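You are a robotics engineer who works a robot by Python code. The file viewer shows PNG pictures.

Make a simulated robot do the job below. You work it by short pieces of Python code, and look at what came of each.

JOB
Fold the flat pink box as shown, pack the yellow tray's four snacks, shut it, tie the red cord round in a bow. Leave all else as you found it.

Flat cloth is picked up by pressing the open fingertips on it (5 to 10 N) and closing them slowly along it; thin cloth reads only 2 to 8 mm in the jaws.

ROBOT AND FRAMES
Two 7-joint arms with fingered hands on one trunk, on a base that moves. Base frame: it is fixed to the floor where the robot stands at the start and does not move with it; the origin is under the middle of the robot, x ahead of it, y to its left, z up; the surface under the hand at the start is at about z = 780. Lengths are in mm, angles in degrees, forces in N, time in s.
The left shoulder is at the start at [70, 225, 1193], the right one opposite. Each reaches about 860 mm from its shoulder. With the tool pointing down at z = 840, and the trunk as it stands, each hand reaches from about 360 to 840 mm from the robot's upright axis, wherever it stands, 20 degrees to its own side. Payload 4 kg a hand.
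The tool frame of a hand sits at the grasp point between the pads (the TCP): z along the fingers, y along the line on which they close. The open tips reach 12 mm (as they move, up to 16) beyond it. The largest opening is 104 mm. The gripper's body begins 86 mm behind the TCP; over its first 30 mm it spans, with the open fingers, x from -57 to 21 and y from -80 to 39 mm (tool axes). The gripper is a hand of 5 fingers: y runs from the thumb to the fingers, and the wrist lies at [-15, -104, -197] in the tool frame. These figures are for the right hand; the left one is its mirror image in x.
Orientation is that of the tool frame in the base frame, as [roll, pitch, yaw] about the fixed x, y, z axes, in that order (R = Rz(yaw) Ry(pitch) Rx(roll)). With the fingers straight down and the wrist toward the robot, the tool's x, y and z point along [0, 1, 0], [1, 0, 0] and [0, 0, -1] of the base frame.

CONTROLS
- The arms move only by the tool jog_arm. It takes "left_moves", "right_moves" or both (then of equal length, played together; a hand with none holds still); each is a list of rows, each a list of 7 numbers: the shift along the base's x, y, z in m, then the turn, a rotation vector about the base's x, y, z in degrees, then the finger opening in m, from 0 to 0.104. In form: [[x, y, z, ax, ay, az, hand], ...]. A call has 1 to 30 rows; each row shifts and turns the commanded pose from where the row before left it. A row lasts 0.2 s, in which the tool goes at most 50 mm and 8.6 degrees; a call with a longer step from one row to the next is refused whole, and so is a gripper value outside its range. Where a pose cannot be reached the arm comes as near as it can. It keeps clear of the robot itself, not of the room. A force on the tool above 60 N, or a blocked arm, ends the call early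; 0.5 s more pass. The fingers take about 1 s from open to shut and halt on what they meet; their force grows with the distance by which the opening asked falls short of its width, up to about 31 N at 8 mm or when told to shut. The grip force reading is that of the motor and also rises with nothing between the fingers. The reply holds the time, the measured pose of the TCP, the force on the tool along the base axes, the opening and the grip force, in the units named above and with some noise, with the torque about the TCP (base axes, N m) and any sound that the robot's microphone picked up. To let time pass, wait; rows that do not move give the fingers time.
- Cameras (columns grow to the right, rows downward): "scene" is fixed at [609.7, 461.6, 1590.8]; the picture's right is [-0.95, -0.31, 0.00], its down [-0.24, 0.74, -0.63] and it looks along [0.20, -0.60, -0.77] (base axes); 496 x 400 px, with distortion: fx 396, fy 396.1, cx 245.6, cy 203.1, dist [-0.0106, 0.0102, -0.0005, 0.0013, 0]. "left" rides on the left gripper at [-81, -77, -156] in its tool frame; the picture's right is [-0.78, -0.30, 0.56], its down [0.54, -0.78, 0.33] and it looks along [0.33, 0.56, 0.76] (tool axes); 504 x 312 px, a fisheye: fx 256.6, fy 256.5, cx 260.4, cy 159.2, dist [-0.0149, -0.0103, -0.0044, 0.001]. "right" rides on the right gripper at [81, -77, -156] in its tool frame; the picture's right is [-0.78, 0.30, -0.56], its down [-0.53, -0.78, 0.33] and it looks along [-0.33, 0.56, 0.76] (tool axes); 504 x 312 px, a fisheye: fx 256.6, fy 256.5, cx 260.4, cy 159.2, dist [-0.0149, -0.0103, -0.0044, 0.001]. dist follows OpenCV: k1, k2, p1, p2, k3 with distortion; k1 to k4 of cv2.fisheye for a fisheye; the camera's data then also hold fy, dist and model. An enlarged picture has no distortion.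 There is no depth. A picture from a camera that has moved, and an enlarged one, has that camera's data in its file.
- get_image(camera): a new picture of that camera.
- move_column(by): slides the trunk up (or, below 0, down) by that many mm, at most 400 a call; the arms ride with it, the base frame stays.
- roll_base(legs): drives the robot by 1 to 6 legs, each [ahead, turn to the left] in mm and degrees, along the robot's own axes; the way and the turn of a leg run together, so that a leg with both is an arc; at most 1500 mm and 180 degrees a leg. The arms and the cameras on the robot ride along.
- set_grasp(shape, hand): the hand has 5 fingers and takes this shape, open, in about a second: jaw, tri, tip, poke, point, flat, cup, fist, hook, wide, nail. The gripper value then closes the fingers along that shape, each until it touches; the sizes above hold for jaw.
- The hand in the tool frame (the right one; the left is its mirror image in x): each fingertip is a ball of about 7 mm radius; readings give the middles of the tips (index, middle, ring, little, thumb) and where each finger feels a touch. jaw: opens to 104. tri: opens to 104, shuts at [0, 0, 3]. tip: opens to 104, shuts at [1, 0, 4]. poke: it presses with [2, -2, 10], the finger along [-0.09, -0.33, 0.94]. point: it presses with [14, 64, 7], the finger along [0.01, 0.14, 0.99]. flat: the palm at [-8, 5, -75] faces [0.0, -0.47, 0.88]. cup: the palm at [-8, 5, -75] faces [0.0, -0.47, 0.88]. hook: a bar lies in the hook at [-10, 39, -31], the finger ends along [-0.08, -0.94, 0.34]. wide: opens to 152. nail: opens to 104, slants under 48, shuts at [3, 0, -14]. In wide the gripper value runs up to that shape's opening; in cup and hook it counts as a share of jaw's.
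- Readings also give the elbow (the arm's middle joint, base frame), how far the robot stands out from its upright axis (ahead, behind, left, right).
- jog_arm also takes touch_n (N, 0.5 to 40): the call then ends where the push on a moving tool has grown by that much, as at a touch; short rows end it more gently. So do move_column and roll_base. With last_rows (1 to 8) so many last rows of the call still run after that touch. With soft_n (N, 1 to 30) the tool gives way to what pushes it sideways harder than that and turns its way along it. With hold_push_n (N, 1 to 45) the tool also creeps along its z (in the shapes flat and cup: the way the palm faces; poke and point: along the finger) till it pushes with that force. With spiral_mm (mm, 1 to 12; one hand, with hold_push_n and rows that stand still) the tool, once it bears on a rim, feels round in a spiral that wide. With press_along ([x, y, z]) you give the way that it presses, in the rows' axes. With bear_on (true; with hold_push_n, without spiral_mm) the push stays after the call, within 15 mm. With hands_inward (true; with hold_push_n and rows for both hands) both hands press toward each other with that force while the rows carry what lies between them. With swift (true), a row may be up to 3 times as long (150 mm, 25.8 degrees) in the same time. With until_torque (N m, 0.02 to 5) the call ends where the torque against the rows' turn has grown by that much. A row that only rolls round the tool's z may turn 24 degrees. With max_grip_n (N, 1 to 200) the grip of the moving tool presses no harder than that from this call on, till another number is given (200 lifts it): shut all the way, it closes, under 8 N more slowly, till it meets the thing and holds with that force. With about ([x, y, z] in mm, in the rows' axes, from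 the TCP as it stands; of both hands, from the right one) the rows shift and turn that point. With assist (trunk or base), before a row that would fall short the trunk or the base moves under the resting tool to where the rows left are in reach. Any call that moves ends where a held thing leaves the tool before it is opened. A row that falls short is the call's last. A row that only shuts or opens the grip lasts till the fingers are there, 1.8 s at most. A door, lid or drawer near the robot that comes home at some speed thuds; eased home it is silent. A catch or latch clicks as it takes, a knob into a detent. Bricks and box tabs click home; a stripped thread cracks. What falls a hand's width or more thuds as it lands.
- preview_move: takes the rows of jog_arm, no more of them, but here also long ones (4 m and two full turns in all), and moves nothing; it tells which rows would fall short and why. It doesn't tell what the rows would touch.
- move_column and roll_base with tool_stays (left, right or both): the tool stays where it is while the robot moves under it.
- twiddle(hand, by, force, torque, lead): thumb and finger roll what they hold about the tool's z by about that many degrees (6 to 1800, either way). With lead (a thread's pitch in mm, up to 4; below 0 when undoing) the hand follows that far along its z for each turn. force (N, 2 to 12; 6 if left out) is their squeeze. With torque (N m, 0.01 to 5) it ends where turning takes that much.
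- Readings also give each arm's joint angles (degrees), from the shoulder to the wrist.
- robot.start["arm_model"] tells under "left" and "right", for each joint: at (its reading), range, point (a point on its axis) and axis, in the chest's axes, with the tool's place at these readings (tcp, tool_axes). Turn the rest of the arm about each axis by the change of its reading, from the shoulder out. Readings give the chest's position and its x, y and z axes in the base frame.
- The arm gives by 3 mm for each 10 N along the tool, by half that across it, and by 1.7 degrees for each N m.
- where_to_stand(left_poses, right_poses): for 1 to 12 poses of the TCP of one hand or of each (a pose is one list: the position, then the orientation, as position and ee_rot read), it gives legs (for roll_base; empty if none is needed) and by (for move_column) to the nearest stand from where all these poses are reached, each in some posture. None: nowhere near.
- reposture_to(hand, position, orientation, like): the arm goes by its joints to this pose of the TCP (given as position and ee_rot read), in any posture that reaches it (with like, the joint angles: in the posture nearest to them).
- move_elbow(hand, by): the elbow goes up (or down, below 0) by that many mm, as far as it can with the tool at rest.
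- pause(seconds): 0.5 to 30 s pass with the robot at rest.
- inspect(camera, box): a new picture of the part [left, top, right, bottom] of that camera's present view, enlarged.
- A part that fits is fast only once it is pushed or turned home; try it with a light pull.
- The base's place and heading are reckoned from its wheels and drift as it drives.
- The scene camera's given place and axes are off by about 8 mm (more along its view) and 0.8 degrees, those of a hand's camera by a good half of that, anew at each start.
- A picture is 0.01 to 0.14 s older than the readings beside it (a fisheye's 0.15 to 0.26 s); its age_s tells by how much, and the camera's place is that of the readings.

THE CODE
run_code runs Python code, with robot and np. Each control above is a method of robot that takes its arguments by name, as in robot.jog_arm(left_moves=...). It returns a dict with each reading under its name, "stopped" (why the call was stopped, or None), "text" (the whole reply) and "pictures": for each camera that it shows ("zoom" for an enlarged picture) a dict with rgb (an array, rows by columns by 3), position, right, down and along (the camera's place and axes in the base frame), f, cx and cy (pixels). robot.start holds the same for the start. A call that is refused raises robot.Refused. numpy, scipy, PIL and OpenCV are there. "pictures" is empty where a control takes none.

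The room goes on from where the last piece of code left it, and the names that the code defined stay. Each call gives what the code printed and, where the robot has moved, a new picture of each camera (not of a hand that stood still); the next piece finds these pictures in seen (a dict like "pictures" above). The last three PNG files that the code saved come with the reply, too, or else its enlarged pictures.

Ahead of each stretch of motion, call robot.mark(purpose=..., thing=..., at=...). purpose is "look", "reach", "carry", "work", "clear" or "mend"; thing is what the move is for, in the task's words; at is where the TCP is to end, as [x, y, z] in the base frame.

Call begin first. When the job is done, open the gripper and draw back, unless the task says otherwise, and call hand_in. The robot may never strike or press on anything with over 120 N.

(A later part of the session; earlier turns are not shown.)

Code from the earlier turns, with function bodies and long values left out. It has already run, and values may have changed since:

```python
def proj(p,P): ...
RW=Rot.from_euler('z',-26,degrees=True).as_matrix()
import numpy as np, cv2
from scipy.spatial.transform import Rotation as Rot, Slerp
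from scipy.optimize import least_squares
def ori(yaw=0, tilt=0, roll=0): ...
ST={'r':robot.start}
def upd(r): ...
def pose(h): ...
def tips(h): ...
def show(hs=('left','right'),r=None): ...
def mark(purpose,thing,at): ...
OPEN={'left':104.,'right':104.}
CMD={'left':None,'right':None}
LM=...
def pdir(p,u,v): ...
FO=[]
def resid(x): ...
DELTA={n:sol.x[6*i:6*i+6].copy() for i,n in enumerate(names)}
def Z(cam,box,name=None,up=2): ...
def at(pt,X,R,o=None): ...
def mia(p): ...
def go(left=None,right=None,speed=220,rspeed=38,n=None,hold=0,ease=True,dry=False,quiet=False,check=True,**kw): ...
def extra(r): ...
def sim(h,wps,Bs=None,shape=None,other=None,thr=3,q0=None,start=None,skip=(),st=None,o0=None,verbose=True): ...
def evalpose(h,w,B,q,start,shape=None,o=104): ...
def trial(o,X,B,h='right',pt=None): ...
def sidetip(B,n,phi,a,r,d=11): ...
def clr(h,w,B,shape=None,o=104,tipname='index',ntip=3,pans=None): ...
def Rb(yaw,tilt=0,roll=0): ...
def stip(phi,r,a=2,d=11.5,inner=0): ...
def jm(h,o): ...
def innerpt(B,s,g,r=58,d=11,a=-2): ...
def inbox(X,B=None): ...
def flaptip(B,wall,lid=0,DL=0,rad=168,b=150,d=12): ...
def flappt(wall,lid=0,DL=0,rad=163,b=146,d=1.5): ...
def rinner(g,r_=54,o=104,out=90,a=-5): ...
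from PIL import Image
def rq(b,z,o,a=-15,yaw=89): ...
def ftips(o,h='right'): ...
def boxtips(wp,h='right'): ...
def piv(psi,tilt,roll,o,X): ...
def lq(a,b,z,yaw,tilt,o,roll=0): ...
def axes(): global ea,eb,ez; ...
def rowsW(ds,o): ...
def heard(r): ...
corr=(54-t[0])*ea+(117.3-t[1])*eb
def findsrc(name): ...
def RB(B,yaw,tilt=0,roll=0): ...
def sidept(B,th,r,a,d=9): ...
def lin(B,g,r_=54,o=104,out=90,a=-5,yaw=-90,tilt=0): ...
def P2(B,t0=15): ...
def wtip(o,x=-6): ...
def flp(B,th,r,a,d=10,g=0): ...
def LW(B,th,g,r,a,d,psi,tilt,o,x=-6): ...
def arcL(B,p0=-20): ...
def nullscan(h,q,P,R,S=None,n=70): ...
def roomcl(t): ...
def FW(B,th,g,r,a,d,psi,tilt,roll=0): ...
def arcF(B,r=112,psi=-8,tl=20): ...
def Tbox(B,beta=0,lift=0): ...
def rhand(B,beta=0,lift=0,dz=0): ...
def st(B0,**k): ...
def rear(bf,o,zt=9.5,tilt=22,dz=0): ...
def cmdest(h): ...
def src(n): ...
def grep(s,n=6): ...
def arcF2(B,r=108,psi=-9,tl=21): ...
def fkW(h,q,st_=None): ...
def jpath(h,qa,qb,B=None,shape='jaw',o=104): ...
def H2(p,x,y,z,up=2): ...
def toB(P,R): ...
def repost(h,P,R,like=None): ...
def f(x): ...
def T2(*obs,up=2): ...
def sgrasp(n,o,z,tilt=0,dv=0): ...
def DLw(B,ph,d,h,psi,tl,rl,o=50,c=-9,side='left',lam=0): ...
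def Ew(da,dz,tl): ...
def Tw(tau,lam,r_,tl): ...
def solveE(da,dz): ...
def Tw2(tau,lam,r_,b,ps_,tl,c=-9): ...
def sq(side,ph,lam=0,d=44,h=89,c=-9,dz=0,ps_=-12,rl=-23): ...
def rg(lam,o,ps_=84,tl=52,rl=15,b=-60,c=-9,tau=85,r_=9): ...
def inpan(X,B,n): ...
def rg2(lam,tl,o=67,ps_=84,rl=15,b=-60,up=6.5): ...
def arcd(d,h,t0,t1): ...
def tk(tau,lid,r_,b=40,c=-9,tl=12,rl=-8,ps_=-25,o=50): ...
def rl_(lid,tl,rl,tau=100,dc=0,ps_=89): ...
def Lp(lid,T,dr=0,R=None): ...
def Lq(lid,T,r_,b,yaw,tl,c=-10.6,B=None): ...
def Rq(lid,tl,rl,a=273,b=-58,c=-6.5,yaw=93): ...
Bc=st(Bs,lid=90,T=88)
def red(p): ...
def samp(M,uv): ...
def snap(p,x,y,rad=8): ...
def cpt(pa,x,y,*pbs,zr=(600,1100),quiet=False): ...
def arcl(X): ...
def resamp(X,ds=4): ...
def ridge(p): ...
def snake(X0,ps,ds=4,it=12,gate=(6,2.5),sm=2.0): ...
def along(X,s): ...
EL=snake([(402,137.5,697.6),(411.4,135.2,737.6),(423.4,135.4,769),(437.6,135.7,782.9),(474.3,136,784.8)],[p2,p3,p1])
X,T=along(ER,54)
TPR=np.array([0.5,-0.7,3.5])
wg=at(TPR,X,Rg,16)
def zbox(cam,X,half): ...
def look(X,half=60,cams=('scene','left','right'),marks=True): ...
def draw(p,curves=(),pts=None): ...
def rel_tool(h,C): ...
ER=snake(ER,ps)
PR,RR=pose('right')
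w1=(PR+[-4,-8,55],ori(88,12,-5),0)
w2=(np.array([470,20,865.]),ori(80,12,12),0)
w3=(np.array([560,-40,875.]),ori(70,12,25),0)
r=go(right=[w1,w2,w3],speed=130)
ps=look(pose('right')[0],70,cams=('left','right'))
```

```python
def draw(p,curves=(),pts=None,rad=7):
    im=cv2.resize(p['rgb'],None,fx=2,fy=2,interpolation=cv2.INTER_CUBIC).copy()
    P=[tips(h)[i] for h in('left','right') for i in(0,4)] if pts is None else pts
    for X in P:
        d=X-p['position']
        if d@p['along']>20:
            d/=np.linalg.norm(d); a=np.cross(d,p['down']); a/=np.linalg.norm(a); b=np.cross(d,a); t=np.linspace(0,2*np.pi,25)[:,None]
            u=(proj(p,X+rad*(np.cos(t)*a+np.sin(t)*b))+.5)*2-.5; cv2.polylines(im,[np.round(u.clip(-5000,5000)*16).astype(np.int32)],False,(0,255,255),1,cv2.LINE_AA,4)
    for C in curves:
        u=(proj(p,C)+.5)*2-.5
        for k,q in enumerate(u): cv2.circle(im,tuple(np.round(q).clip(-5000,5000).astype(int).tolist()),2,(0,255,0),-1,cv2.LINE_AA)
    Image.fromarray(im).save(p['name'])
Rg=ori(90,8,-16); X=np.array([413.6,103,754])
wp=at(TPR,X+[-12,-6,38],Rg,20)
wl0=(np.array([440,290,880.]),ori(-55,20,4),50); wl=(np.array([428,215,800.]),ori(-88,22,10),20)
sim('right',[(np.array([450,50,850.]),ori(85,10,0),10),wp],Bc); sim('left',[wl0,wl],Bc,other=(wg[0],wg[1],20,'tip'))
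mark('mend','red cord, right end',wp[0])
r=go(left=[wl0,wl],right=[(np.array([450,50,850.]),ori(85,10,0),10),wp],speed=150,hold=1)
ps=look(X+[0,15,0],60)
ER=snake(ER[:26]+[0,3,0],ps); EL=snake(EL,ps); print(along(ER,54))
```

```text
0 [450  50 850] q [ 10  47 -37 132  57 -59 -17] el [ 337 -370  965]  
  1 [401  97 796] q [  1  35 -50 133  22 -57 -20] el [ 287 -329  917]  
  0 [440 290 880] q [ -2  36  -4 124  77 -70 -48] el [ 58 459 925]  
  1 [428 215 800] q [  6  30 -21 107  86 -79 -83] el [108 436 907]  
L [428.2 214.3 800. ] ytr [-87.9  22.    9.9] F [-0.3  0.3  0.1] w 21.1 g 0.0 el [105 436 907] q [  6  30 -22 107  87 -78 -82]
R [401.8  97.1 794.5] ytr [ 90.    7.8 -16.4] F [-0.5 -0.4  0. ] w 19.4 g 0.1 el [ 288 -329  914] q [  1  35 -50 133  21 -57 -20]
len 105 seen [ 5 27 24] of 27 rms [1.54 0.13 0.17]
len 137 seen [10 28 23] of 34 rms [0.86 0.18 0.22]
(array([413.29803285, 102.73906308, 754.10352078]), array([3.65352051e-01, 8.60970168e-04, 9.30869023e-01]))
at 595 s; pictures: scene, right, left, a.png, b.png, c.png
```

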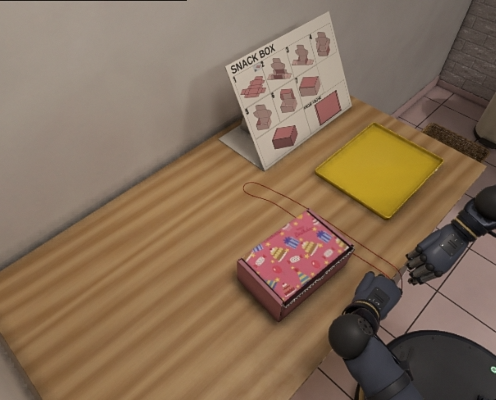

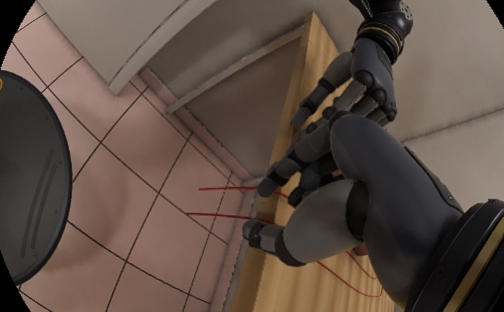

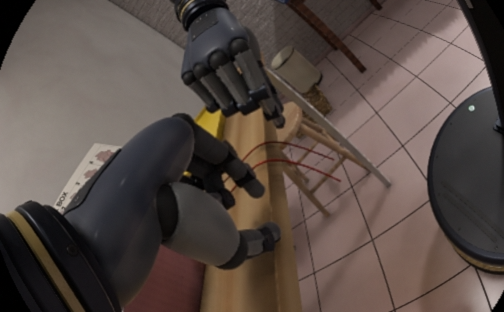

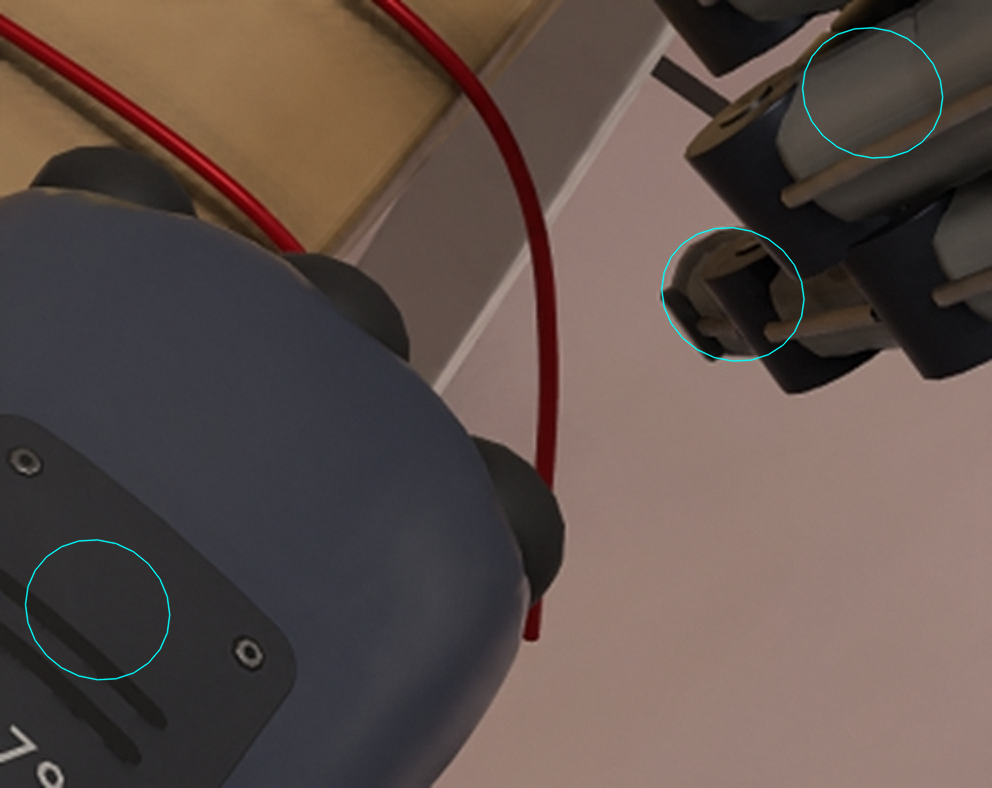

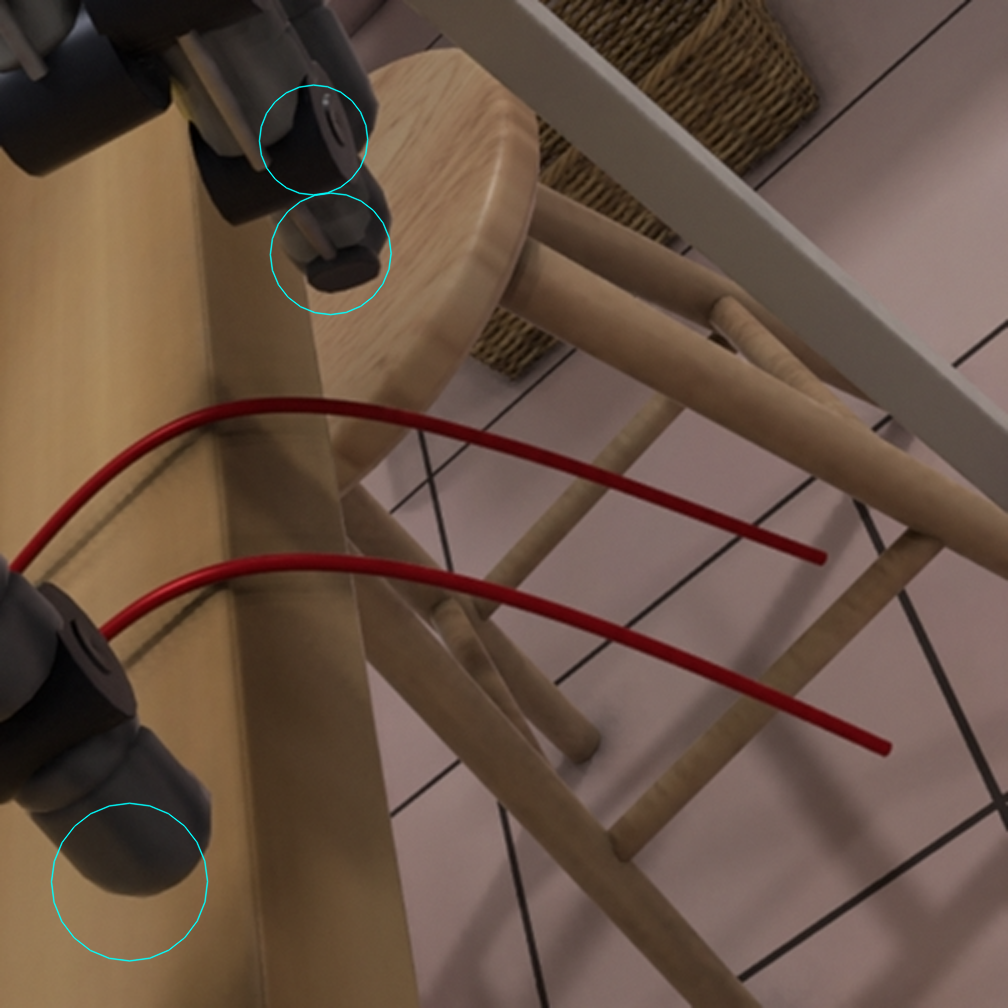

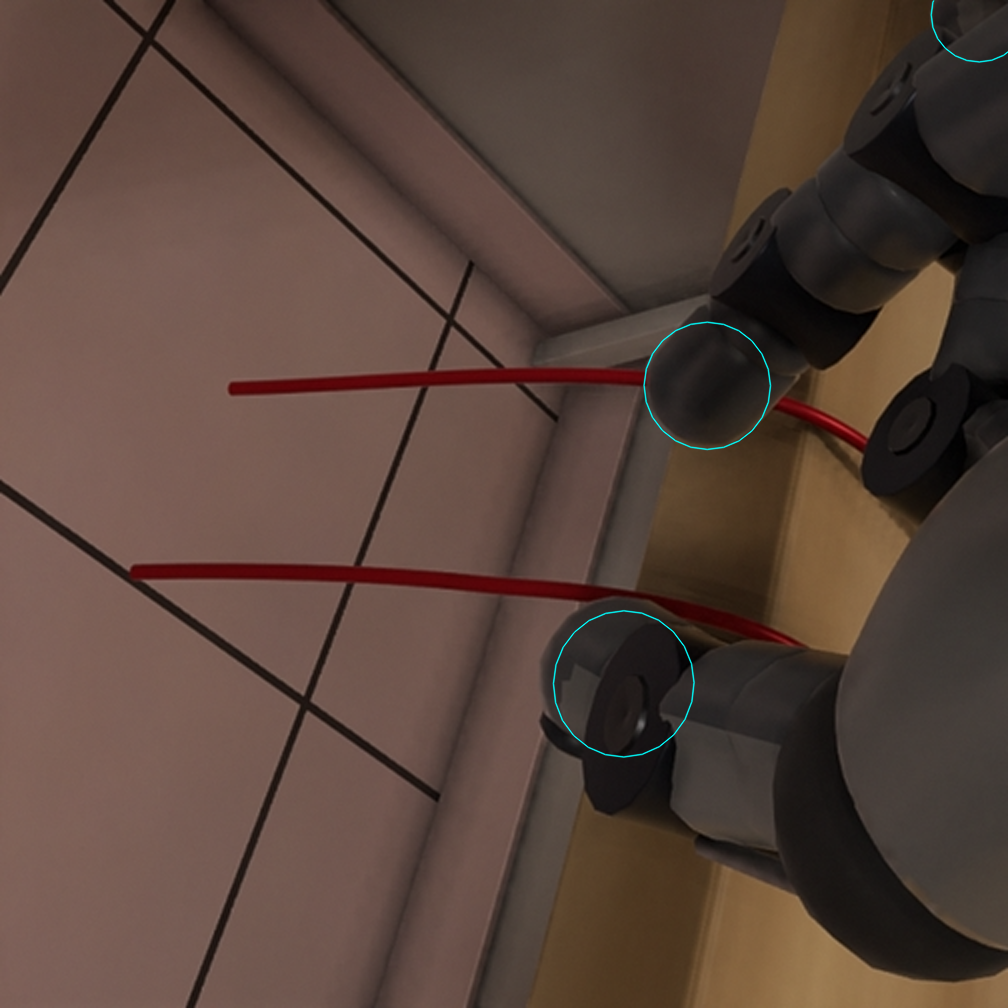

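```python
import time
t0=time.time(); A={}
for c in('left','right'):
    L_=[robot.get_image(camera=c) for _ in range(8)]
    P_=np.array([x['pictures'][c]['position'] for x in L_]); Al=np.array([x['pictures'][c]['along'] for x in L_])
    print(c,P_.std(0),np.degrees(Al.std(0)),[k for k in L_[0].keys()])
print(time.time()-t0)
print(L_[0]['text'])
src('upd')
```

```text
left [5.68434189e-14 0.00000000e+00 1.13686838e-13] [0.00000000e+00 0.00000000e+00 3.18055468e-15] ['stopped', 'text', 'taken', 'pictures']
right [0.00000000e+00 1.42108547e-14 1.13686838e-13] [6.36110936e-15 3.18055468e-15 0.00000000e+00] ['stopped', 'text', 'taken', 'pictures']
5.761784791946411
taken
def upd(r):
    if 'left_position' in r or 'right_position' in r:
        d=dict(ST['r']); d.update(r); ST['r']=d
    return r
at 595 s; pictures: none, as the robot has not moved
```

```python
RS=[robot.pause(seconds=0.5) for _ in range(8)]
for h in('left','right'):
    P_=np.array([x[h+'_position'] for x in RS]); E_=np.array([x[h+'_ee_rot'] for x in RS]); F_=np.array([x[h+'_fingertips'] for x in RS])
    print(h,'pos sd',P_.std(0).round(2),'rot sd',E_.std(0).round(2),'tip sd',F_.std(0)[[0,4]].round(2).tolist(),'tip mean',F_.mean(0)[[0,4]].round(1).tolist(),'prev',ST['r'][h+'_fingertips'][0],ST['r'][h+'_fingertips'][4]); print(' mean',(RW.T@P_.mean(0)).round(1),'prev',pose(h)[0].round(1),'cmd',CMD[h][0].round(1))
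    print(np.array([x[h+'_joint angles'] for x in RS])[:3])
print(RS[-1]['text'])
```

```text
left pos sd [0.04 0.04 0.03] rot sd [0. 0. 0.] tip sd [[0.0, 0.0, 0.0], [0.0, 0.0, 0.0]] tip mean [[0.3, 15.3, 4.5], [0.3, -17.7, 3.0]] prev [-1.2, 14.3, 3.2] [0.1, -16.3, 2.2]
 mean [428.2 214.4 800.1] prev [428.2 214.3 800. ] cmd [428. 215. 800.]
[[  6.2  30.2 -21.7 107.2  86.6 -78.3 -82.5]
 [  6.2  30.2 -21.7 107.2  86.6 -78.3 -82.5]
 [  6.2  30.2 -21.7 107.2  86.6 -78.3 -82.5]]
right pos sd [0.   0.   0.05] rot sd [0. 0. 0.] tip sd [[0.0, 0.0, 0.0], [0.0, 0.0, 0.0]] tip mean [[1.4, 17.0, 3.8], [0.0, -17.9, 2.6]] prev [1.4, 17.0, 3.8] [0.0, -17.9, 2.6]
 mean [402.   96.9 794.7] prev [401.8  97.1 794.5] cmd [401.1  97.2 795.6]
[[  0.8  35.3 -49.6 133.2  21.5 -57.1 -19.9]
 [  0.8  35.3 -49.6 133.2  21.5 -57.1 -19.9]
 [  0.8  35.3 -49.6 133.2  21.5 -57.1 -19.9]]
time: 599.0
left_position: [478.8, 5.0, 800.1]
left_ee_rot: [158.0, -10.1, -23.8]
left_ft_force: [0.0, 0.4, -0.4]
left_mean force: [-0.06, -0.13, -0.41]
left_moment: [-0.02, 0.0, -0.02]
left_gripper_width: 19.7
left_grasp_force: 0.0
left_shape: tip
left_fingertips: [[0.3, 15.3, 4.5], [7.6, -3.8, -46.8], [24.6, -6.7, -55.4], [37.5, -8.4, -62.2], [0.3, -17.7, 3.0]]
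left_joint angles: [6.2, 30.2, -21.7, 107.2, 86.6, -78.3, -82.5]
left_elbow: [285.6, 346.1, 906.7]
right_position: [403.8, -89.1, 794.6]
right_ee_rot: [172.2, 16.3, 154.1]
right_ft_force: [0.5, 0.0, 0.1]
right_mean force: [-0.18, -0.22, 0.18]
right_moment: [0.0, -0.02, -0.05]
right_gripper_width: 19.4
right_grasp_force: 0.0
right_shape: tip
right_fingertips: [[1.4, 17.0, 3.8], [-9.2, -3.7, -46.5], [-25.5, -6.9, -56.6], [-36.7, -7.4, -62.5], [0.0, -17.9, 2.6]]
right_joint angles: [0.8, 35.3, -49.6, 133.2, 21.5, -57.1, -19.9]
right_elbow: [114.6, -421.6, 913.6]
trunk travel left (down, up): [-688.0, 252.0]
robot x, y, heading: [103.3, -10.7, -10.5]
stands out: [450.0, 270.0, 461.0, 481.0]
chest position: [100.6, -8.6, 1192.9]
chest axes: [[0.9834, -0.1817, -0.0001], [0.1817, 0.9834, 0.0], [0.0001, 0.0, 1.0]]
at 599 s; pictures: scene
```

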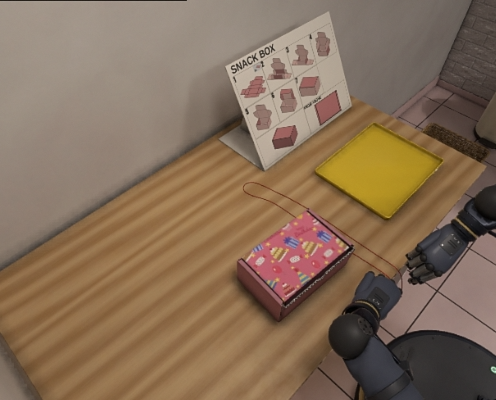

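```python
upd(RS[-1])
def settle(): return upd(robot.pause(seconds=0.5))
pL1=look(np.array([tips('left')[0],tips('left')[4]]),22,cams=('left',))[0]; import shutil; shutil.copy('b.png','a.png')
pL2=look(np.array([tips('right')[0],tips('right')[4]]),22,cams=('left',))[0]
pR2=look(np.array([tips('left')[0],tips('left')[4]]),22,cams=('right',))[0]
```

```text
at 599 s; pictures: a.png, b.png, c.png
```

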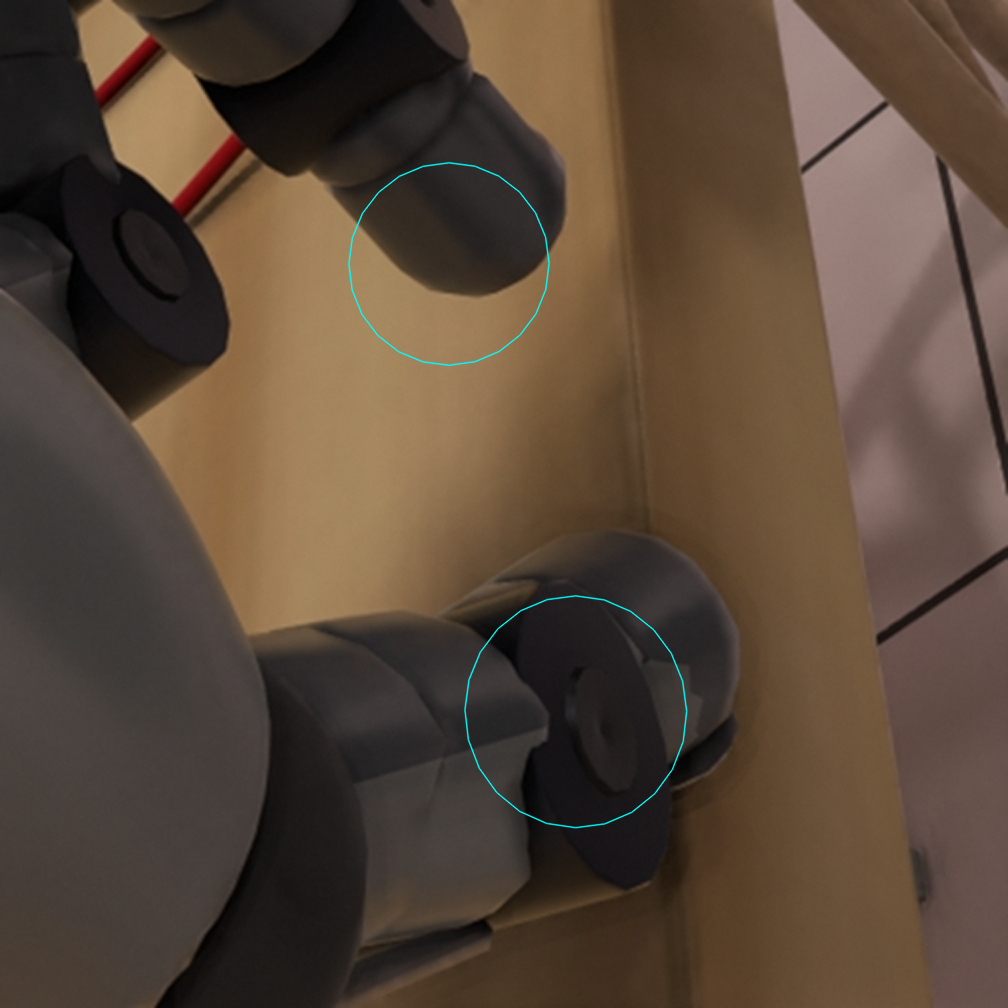

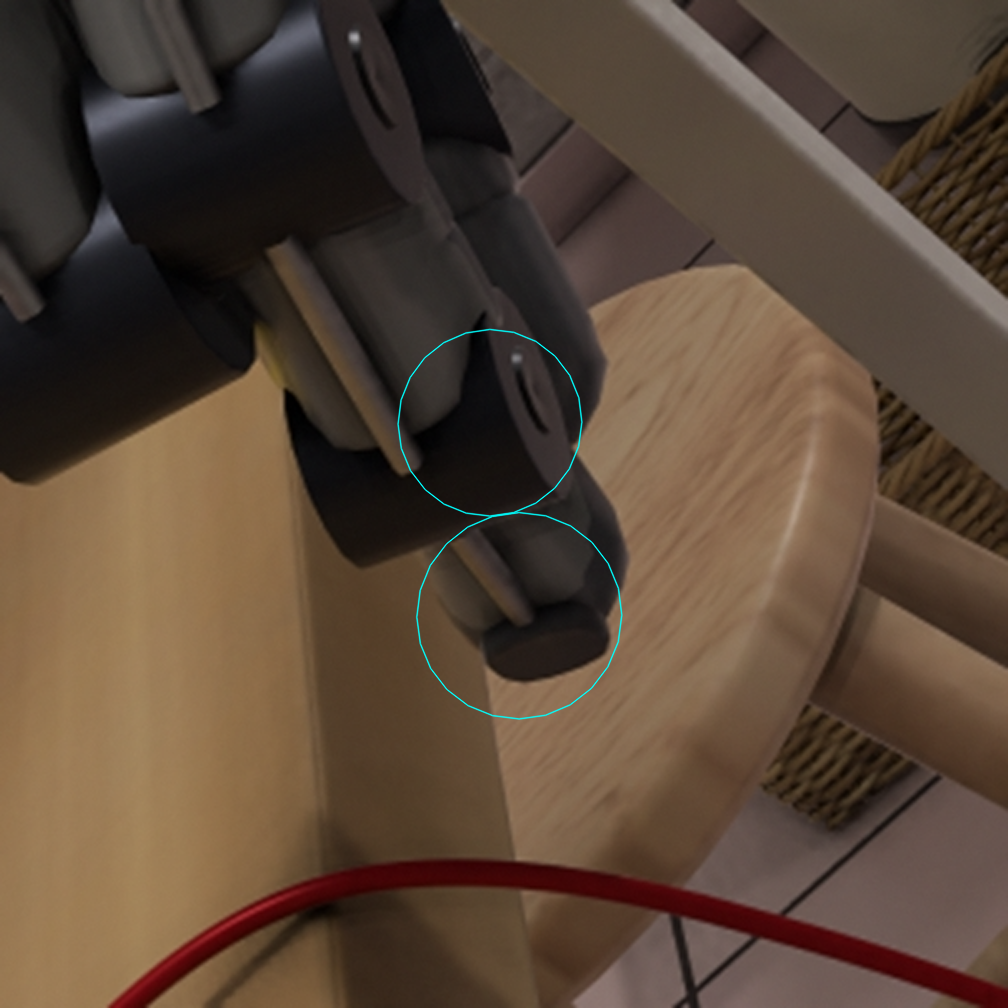

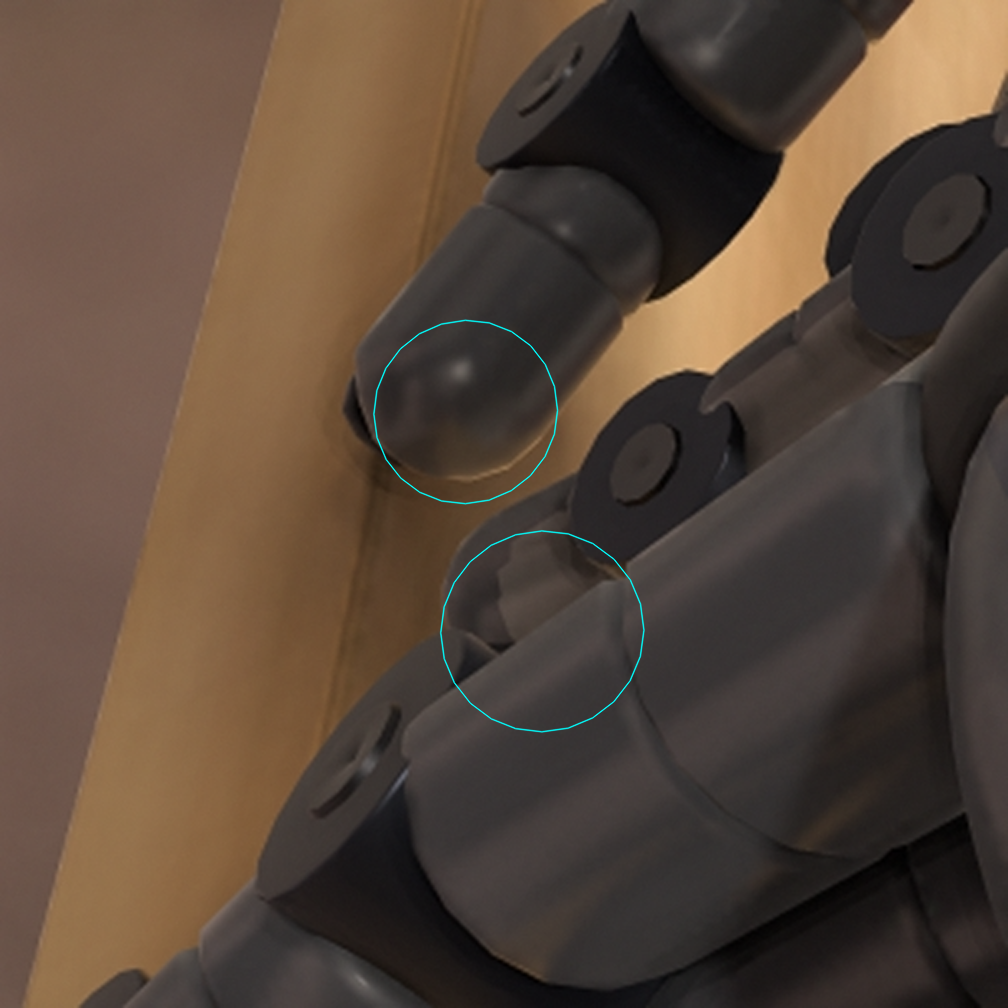

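```python
grep('DELTA')
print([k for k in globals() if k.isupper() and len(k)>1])
```

```text
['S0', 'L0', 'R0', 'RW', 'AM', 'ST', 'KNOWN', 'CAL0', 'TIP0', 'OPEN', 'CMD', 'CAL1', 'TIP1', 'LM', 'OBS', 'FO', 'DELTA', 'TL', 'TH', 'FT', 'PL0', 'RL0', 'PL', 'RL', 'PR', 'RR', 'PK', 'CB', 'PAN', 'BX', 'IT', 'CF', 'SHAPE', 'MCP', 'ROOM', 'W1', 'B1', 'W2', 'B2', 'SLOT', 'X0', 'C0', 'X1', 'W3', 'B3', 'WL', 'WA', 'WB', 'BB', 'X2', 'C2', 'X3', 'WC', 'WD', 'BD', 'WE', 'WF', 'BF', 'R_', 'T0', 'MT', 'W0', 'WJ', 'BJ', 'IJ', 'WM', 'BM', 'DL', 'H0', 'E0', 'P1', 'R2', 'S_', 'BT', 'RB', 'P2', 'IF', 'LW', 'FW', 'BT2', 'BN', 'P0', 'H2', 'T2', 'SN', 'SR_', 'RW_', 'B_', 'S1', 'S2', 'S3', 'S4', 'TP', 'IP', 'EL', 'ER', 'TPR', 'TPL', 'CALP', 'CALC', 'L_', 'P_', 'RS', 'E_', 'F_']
at 599 s; pictures: none, as the robot has not moved
```

```python
src('grep')
for n in('OBS','FO','LM'):
    v=globals()[n]; print(n,type(v),len(v))
    it=list(v.items())[:3] if isinstance(v,dict) else v[:3]
    for x in it: print('  ',[ (type(y).__name__ if isinstance(y,dict) else y) for y in x] if isinstance(x,(tuple,list)) else x)
import types
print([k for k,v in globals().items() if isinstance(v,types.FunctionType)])
```

```text
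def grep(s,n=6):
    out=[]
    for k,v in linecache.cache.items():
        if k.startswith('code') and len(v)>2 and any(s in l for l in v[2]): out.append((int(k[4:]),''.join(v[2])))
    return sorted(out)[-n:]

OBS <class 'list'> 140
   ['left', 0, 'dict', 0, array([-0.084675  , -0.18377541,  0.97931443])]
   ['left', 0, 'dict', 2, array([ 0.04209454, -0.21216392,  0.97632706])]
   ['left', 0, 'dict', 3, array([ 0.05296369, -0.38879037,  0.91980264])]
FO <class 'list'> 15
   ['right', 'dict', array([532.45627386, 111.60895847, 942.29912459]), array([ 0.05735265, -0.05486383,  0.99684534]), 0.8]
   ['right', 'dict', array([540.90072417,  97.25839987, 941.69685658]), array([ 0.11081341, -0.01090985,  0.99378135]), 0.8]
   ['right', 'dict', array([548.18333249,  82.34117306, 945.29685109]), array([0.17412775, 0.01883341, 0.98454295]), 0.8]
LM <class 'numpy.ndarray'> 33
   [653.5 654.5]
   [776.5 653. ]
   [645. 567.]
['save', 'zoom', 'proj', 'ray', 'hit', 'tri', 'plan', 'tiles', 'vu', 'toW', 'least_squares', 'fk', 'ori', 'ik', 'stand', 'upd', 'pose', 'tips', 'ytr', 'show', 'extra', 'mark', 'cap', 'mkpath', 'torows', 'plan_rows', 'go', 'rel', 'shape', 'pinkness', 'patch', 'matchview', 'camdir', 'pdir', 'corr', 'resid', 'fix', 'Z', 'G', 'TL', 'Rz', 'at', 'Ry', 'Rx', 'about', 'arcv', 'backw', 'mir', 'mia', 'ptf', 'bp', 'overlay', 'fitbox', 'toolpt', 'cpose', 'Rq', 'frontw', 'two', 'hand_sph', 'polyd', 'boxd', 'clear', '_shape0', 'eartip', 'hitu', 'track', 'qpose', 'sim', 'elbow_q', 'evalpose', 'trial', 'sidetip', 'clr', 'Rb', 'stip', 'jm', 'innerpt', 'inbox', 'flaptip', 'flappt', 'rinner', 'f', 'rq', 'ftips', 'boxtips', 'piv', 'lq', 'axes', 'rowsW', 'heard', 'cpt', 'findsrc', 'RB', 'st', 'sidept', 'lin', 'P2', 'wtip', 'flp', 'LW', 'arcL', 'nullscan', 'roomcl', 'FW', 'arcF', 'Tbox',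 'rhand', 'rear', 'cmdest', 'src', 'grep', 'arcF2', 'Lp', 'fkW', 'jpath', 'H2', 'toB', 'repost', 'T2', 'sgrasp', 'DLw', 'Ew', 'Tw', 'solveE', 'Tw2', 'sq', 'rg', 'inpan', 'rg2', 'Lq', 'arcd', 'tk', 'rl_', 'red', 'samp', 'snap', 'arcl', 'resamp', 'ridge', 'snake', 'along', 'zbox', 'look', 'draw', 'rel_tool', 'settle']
at 599 s; pictures: none, as the robot has not moved
```

```python
for k,s in grep('FO',10):
    if 'resid' in s and k<60: print('#####',k); print(s[:5000])
```

```text
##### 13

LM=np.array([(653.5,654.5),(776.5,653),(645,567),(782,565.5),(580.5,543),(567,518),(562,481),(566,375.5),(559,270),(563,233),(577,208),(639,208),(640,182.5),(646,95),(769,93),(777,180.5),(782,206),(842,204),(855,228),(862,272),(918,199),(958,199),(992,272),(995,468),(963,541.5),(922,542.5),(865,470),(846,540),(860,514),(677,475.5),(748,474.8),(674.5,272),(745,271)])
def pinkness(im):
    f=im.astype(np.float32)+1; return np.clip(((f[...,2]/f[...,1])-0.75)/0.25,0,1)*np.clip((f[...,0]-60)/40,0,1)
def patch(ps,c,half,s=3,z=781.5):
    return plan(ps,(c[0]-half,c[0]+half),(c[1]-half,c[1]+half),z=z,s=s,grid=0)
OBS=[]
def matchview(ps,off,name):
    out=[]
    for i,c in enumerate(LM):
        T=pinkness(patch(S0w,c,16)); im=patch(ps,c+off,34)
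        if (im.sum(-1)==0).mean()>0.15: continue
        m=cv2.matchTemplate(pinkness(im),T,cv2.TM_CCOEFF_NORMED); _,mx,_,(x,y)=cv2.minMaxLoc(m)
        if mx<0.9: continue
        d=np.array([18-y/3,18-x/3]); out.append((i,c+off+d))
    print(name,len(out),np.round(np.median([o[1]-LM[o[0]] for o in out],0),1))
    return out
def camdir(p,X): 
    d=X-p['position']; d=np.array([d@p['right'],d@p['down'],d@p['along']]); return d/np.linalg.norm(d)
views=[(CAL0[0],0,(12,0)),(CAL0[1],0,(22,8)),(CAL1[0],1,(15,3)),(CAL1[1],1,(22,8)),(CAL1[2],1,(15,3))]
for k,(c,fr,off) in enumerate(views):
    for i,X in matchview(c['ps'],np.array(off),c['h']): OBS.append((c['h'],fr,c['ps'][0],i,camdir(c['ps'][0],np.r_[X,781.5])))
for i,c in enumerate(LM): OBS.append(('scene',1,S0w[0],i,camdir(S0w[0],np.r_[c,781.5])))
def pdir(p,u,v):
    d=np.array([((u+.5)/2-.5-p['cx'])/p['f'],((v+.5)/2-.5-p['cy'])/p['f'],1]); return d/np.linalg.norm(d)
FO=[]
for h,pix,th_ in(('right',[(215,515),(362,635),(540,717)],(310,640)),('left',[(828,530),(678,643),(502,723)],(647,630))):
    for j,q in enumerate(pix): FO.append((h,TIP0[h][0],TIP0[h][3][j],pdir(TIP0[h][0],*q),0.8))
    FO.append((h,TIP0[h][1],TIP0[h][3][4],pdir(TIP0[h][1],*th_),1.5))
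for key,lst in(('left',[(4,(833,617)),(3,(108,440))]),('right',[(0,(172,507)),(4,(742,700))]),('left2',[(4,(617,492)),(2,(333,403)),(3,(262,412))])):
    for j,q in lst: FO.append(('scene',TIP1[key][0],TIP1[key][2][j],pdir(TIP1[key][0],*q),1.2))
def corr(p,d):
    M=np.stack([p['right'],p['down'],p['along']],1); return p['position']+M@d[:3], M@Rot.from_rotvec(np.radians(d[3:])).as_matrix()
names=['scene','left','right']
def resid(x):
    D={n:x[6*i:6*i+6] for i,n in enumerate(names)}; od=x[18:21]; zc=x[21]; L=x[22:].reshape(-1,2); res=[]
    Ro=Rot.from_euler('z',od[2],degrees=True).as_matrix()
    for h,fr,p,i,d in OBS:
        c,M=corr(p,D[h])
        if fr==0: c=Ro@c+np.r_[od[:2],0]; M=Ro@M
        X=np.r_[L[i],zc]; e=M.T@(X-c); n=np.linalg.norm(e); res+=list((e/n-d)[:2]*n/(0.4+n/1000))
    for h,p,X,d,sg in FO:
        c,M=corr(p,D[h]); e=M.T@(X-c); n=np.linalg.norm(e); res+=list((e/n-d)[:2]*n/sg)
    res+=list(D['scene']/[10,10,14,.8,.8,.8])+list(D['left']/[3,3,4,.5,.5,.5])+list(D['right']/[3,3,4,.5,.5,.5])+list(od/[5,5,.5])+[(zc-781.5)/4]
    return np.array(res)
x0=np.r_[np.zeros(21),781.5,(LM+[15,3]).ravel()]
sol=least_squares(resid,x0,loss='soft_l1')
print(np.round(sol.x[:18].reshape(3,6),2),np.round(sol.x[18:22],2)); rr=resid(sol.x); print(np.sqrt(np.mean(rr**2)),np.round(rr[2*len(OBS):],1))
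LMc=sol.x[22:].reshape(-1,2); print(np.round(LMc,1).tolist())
at 599 s; pictures: none, as the robot has not moved
```

```python
def unfix(p,cam,D=None):
    d=(D or DELTA)[cam]; M=np.stack([p['right'],p['down'],p['along']],1)@Rot.from_rotvec(np.radians(d[3:])).as_matrix().T; q=dict(p); q['position']=p['position']-M@d[:3]; q['right'],q['down'],q['along']=M.T; return q
NF=[]
def addtip(cam,p,X,px,sg=0.8): NF.append((cam,unfix(p,cam),np.array(X),pdir(p,*px),sg))
addtip('left',pL1,tips('left')[0],(466,197)); addtip('left',pL1,tips('left')[4],(612,655)); addtip('left',pL2,tips('right')[0],(528,566),1.2)
addtip('right',pR2,tips('left')[4],(457,377),1.2); addtip('right',pR2,tips('left')[0],(548,592),1.5); addtip('right',ps[2],tips('right')[0],(711,385)); addtip('right',ps[2],tips('right')[4],(622,677))
addtip('scene',ps[0],tips('right')[0],(738,292),1.5)
def resfo(D,F):
    out=[]
    for h,p,X,d,sg in F:
        c,M=corr(p,D[h]); e=M.T@(X-c); n=np.linalg.norm(e); out.append((e/n-d)[:2]*n)
    return np.array(out)
print('old FO',np.round(resfo(DELTA,FO),1).tolist()); print('new',np.round(resfo(DELTA,NF),1).tolist())
names=['scene','left','right']
def resid2(x):
    D={n:x[6*i:6*i+6] for i,n in enumerate(names)}; return np.r_[resid(x),(resfo(D,NF)/np.array([f[4] for f in NF])[:,None]).ravel()*1.5]
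x0=np.r_[np.concatenate([DELTA[n] for n in names]),0,0,0,781.5,(LM+[15,3]).ravel()]
so=least_squares(resid2,x0,loss='soft_l1'); Dn={n:so.x[6*i:6*i+6] for i,n in enumerate(names)}
print(np.round(so.x[:18].reshape(3,6),2),so.x[18:22].round(2)); print('old FO',np.round(resfo(Dn,FO),1).tolist()); print('new',np.round(resfo(Dn,NF),1).tolist(),np.sqrt(np.mean(resid(so.x)[:280]**2)))
```

```text
old FO [[-0.3, 0.2], [0.1, -1.1], [-0.3, -0.1], [-0.3, -0.5], [-0.0, 0.1], [0.1, -0.4], [0.2, -0.5], [-1.2, 0.5], [-1.0, -0.7], [-0.1, -0.5], [0.9, 0.5], [0.8, 0.1], [0.7, -0.6], [2.3, 1.0], [1.9, 2.6]]
new [[-1.2, 4.5], [-2.4, 3.2], [-0.6, 3.3], [0.7, 2.6], [-0.4, 2.7], [-0.3, 0.2], [0.3, 0.7], [-0.5, 0.0]]
[[-8.26 -8.66  5.26 -0.1  -0.7  -1.23]
 [ 3.3  -3.33  0.82 -0.27 -0.91 -0.36]
 [-3.75  1.12  3.59  0.3   0.36 -0.46]] [-1.0000e-01  7.0000e-02 -1.7000e-01  7.8186e+02]
old FO [[-0.2, -0.1], [0.1, -1.4], [-0.3, -0.4], [-0.2, -1.2], [0.7, -1.0], [0.9, -1.6], [1.0, -1.7], [-0.5, -0.6], [-1.4, -1.0], [-0.2, -0.9], [1.0, 0.5], [0.6, 0.1], [0.8, -1.2], [2.4, 0.4], [2.1, 1.9]]
new [[-0.5, 3.3], [-1.7, 2.0], [0.1, 2.3], [0.7, 2.5], [-0.4, 2.5], [-0.3, -0.3], [0.4, 0.2], [-1.0, -0.2]] 0.46341957365704706
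at 599 s; pictures: none, as the robot has not moved
```

```python
FO_old=FO; print([ (np.round((f[2]-f[1]['position'])@np.stack([f[1]['right'],f[1]['down'],f[1]['along']],1),1)).tolist() for f in FO[:8]])
FO=[(h,p,X,d,sg*(5 if h=='left' else 1.5)) for h,p,X,d,sg in FO_old]
so=least_squares(resid2,so.x,loss='soft_l1'); Dn={n:so.x[6*i:6*i+6] for i,n in enumerate(names)}
print(np.round(so.x[:18].reshape(3,6),2),so.x[18:22].round(2)); print('old FO',np.round(resfo(Dn,FO),1).tolist()); print('new',np.round(resfo(Dn,NF),1).tolist(),np.sqrt(np.mean(resid(so.x)[:280]**2)))
def tipcheck():
    # tips of both hanging ends in three views
    pass
pa=ps
for D in(DELTA,Dn):
    q=[]
    for p,c in zip(pa,names):
        u=unfix(p,c); cc,M=corr(u,D[c]); w=dict(u); w['position']=cc; w['right'],w['down'],w['along']=M.T; q.append(w)
    print(T2((q[0],531,639),(q[1],825,559),(q[2],132,571)),T2((q[1],890,749),(q[2],230,389)))
```

```text
[[9.9, -12.2, 221.6], [22.8, -4.1, 228.4], [37.7, 3.5, 231.2], [-20.1, 81.5, 157.3], [-10.2, -14.3, 221.7], [-22.9, -5.6, 228.1], [-38.3, 1.2, 232.2], [19.1, 80.3, 157.0]]
[[-5.87 -8.5   1.61 -0.14 -0.91 -1.44]
 [ 2.94 -1.68  0.45 -0.33 -1.01 -0.6 ]
 [-3.59  1.79  3.2   0.47  0.3  -0.64]] [-8.3000e-01 -2.7000e-01 -1.8000e-01  7.8111e+02]
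old FO [[-0.1, -0.0], [0.1, -1.3], [-0.3, -0.3], [-0.5, -1.4], [1.5, -2.9], [1.7, -3.6], [1.8, -3.7], [-0.2, -2.2], [-2.3, -1.9], [-0.5, -2.2], [1.5, 0.7], [0.7, 0.6], [1.1, -2.7], [3.0, -1.2], [2.6, 0.2]]
new [[0.1, 1.4], [-1.3, 0.2], [1.0, 0.5], [0.9, 3.0], [-0.3, 2.8], [-0.3, -0.3], [0.2, -0.0], [-1.6, -0.3]] 0.4384331909678642
(array([397.76379174, 103.93425184, 701.39965908]), [np.float64(1.688989198308708), np.float64(1.6507559726154097), np.float64(0.3575556376609264)]) (array([399.84832537, 136.39230254, 699.66584506]), [np.float64(0.5465871741070489), np.float64(0.5465871741070171)])
(array([398.56798229, 103.86450781, 700.39947469]), [np.float64(1.3869271271711747), np.float64(1.1833018391999877), np.float64(0.5199261810641789)]) (array([401.85000796, 137.0759821 , 697.72333505]), [np.float64(0.381160138628123), np.float64(0.3811601386280863)])
at 599 s; pictures: none, as the robot has not moved
```

```python
DELTA_old=dict(DELTA); DELTA=dict(Dn)
ps=look(X+[0,15,0],60,marks=False); ER=snake(ER,ps); EL=snake(EL,ps); X,T=along(ER,54); print(X,T)
wg=at(TPR,X,Rg,12)
mark('reach','red cord, right end',wg[0])
r=go(right=[wg],speed=70,quiet=True); settle(); show(('right',)); print(ST['r']['right_fingertips'][0],ST['r']['right_fingertips'][4])
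ps=look(X,35,cams=('left','right')); E2=snake(ER,ps); rel_tool('right',E2); rel_tool('right',ER)
```

```text
len 102 seen [23 27 25] of 27 rms [0.79 0.26 0.1 ]
len 134 seen [11 29 24] of 35 rms [0.31 0.1  0.22]
[415.69856136 103.67235956 753.10873419] [ 0.37299583 -0.00115486  0.9278323 ]
R [415.6 102.3 756.4] ytr [ 90.1   7.8 -16.3] F [ 0.4 -0.3  0.2] w 13.2 g 0.0 el [ 289 -325  912] q [  2  34 -51 125  22 -50 -23]
[1.2, 12.6, 4.3] [-0.1, -14.1, 2.5]
len 106 seen [13 18] of 27 rms [0.25 0.08]
right cord at tool offset [ 0.4  2.3 -0.4] s 54 dir [-0.65  0.11 -0.75]
right cord at tool offset [ 0.3  1.7 -0. ] s 54 dir [-0.62  0.11 -0.78]
at 601 s; pictures: scene, right, a.png, b.png, c.png
```

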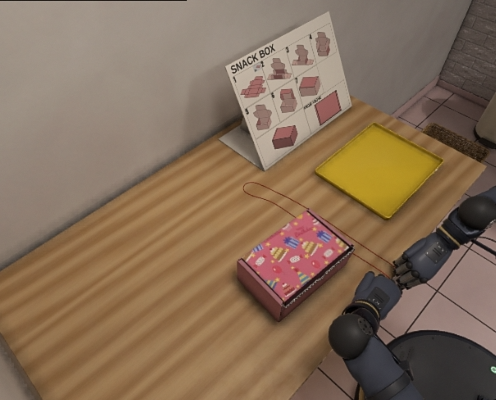

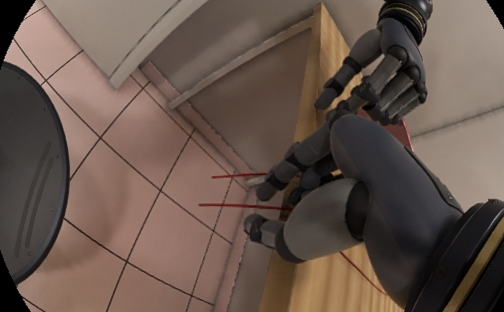

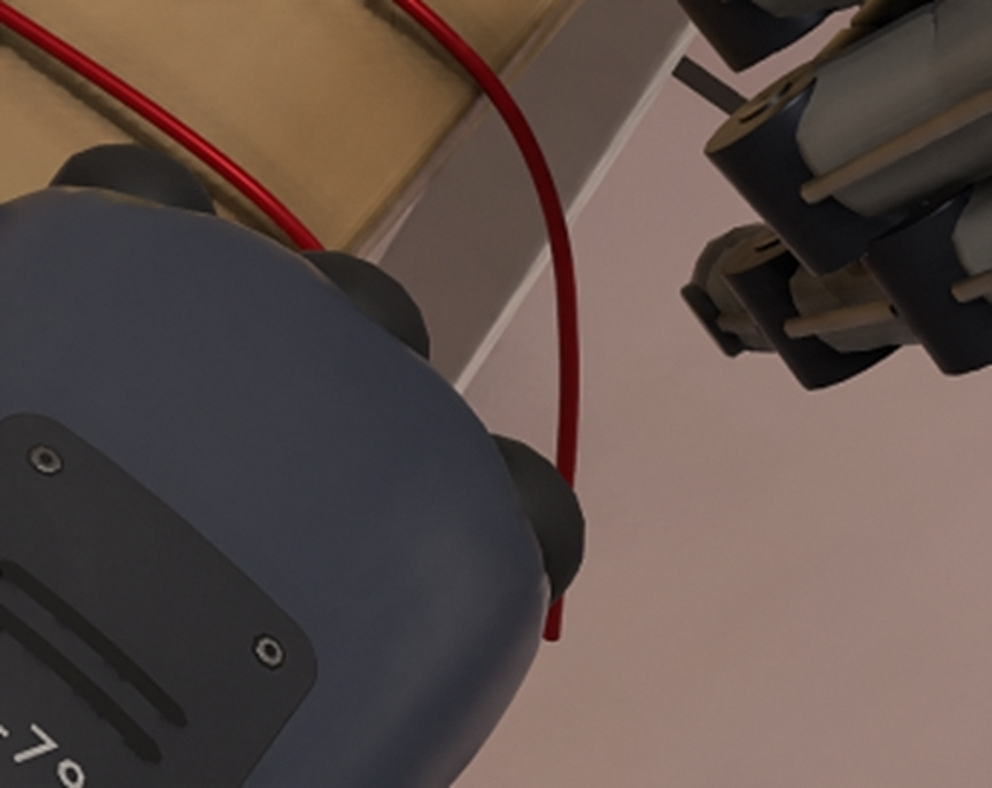

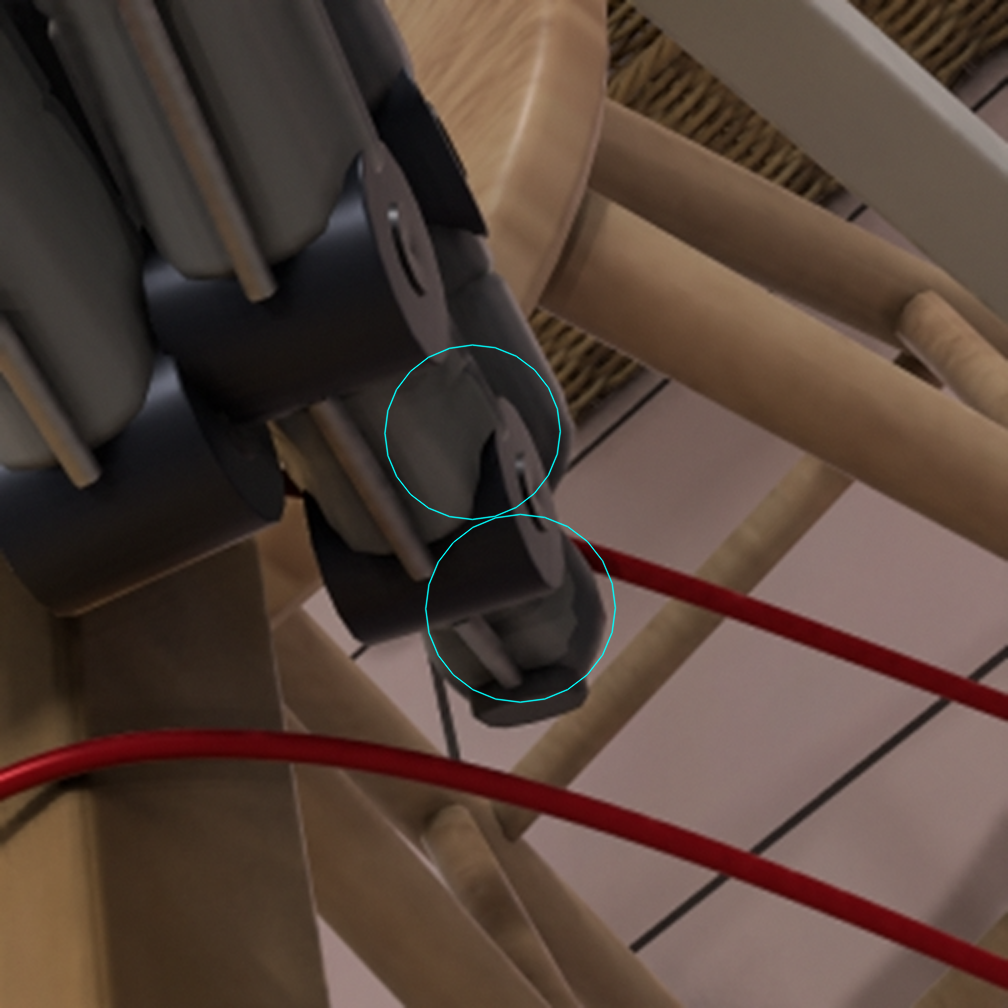

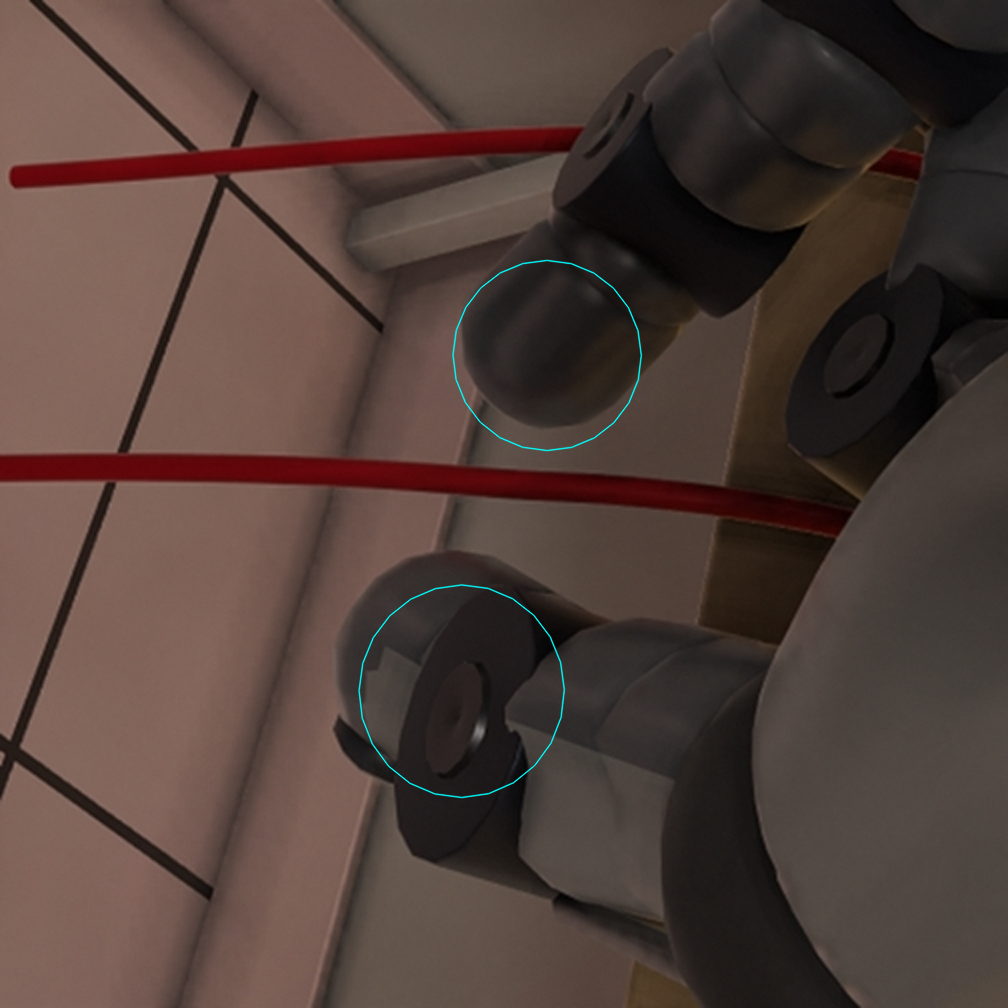

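```python
def grip(h,os,**kw):
    r=upd(robot.jog_arm(**{h+'_moves':[[0,0,0,0,0,0,o/1000] for o in os]},**kw)); extra(r); OPEN[h]=os[-1]; settle()
    f=np.array(ST['r'][h+'_fingertips']); print(h,'w',ST['r'][h+'_gripper_width'],'g',ST['r'][h+'_grasp_force'],f[0],f[4],'d %.1f'%np.linalg.norm(f[0]-f[4]),ST['r'].get(h+'_touch') if h+'_touch' in r else '')
grip('right',[7,3,0,0],max_grip_n=4)
ps=look(X+[-4,0,-14],42,cams=('left','right'),marks=False)
for p in ps: draw(p,[ER])
```

```text
>>  Lmean [ 0.01 -0.09 -0.13] | Rmean [-0.    0.1   0.12]
right w 5.8 g 4.1 [1.9 6.2 2.6] [ 0.4 -7.3  1.3] d 13.6
at 603 s; pictures: scene, right, b.png, c.png
```

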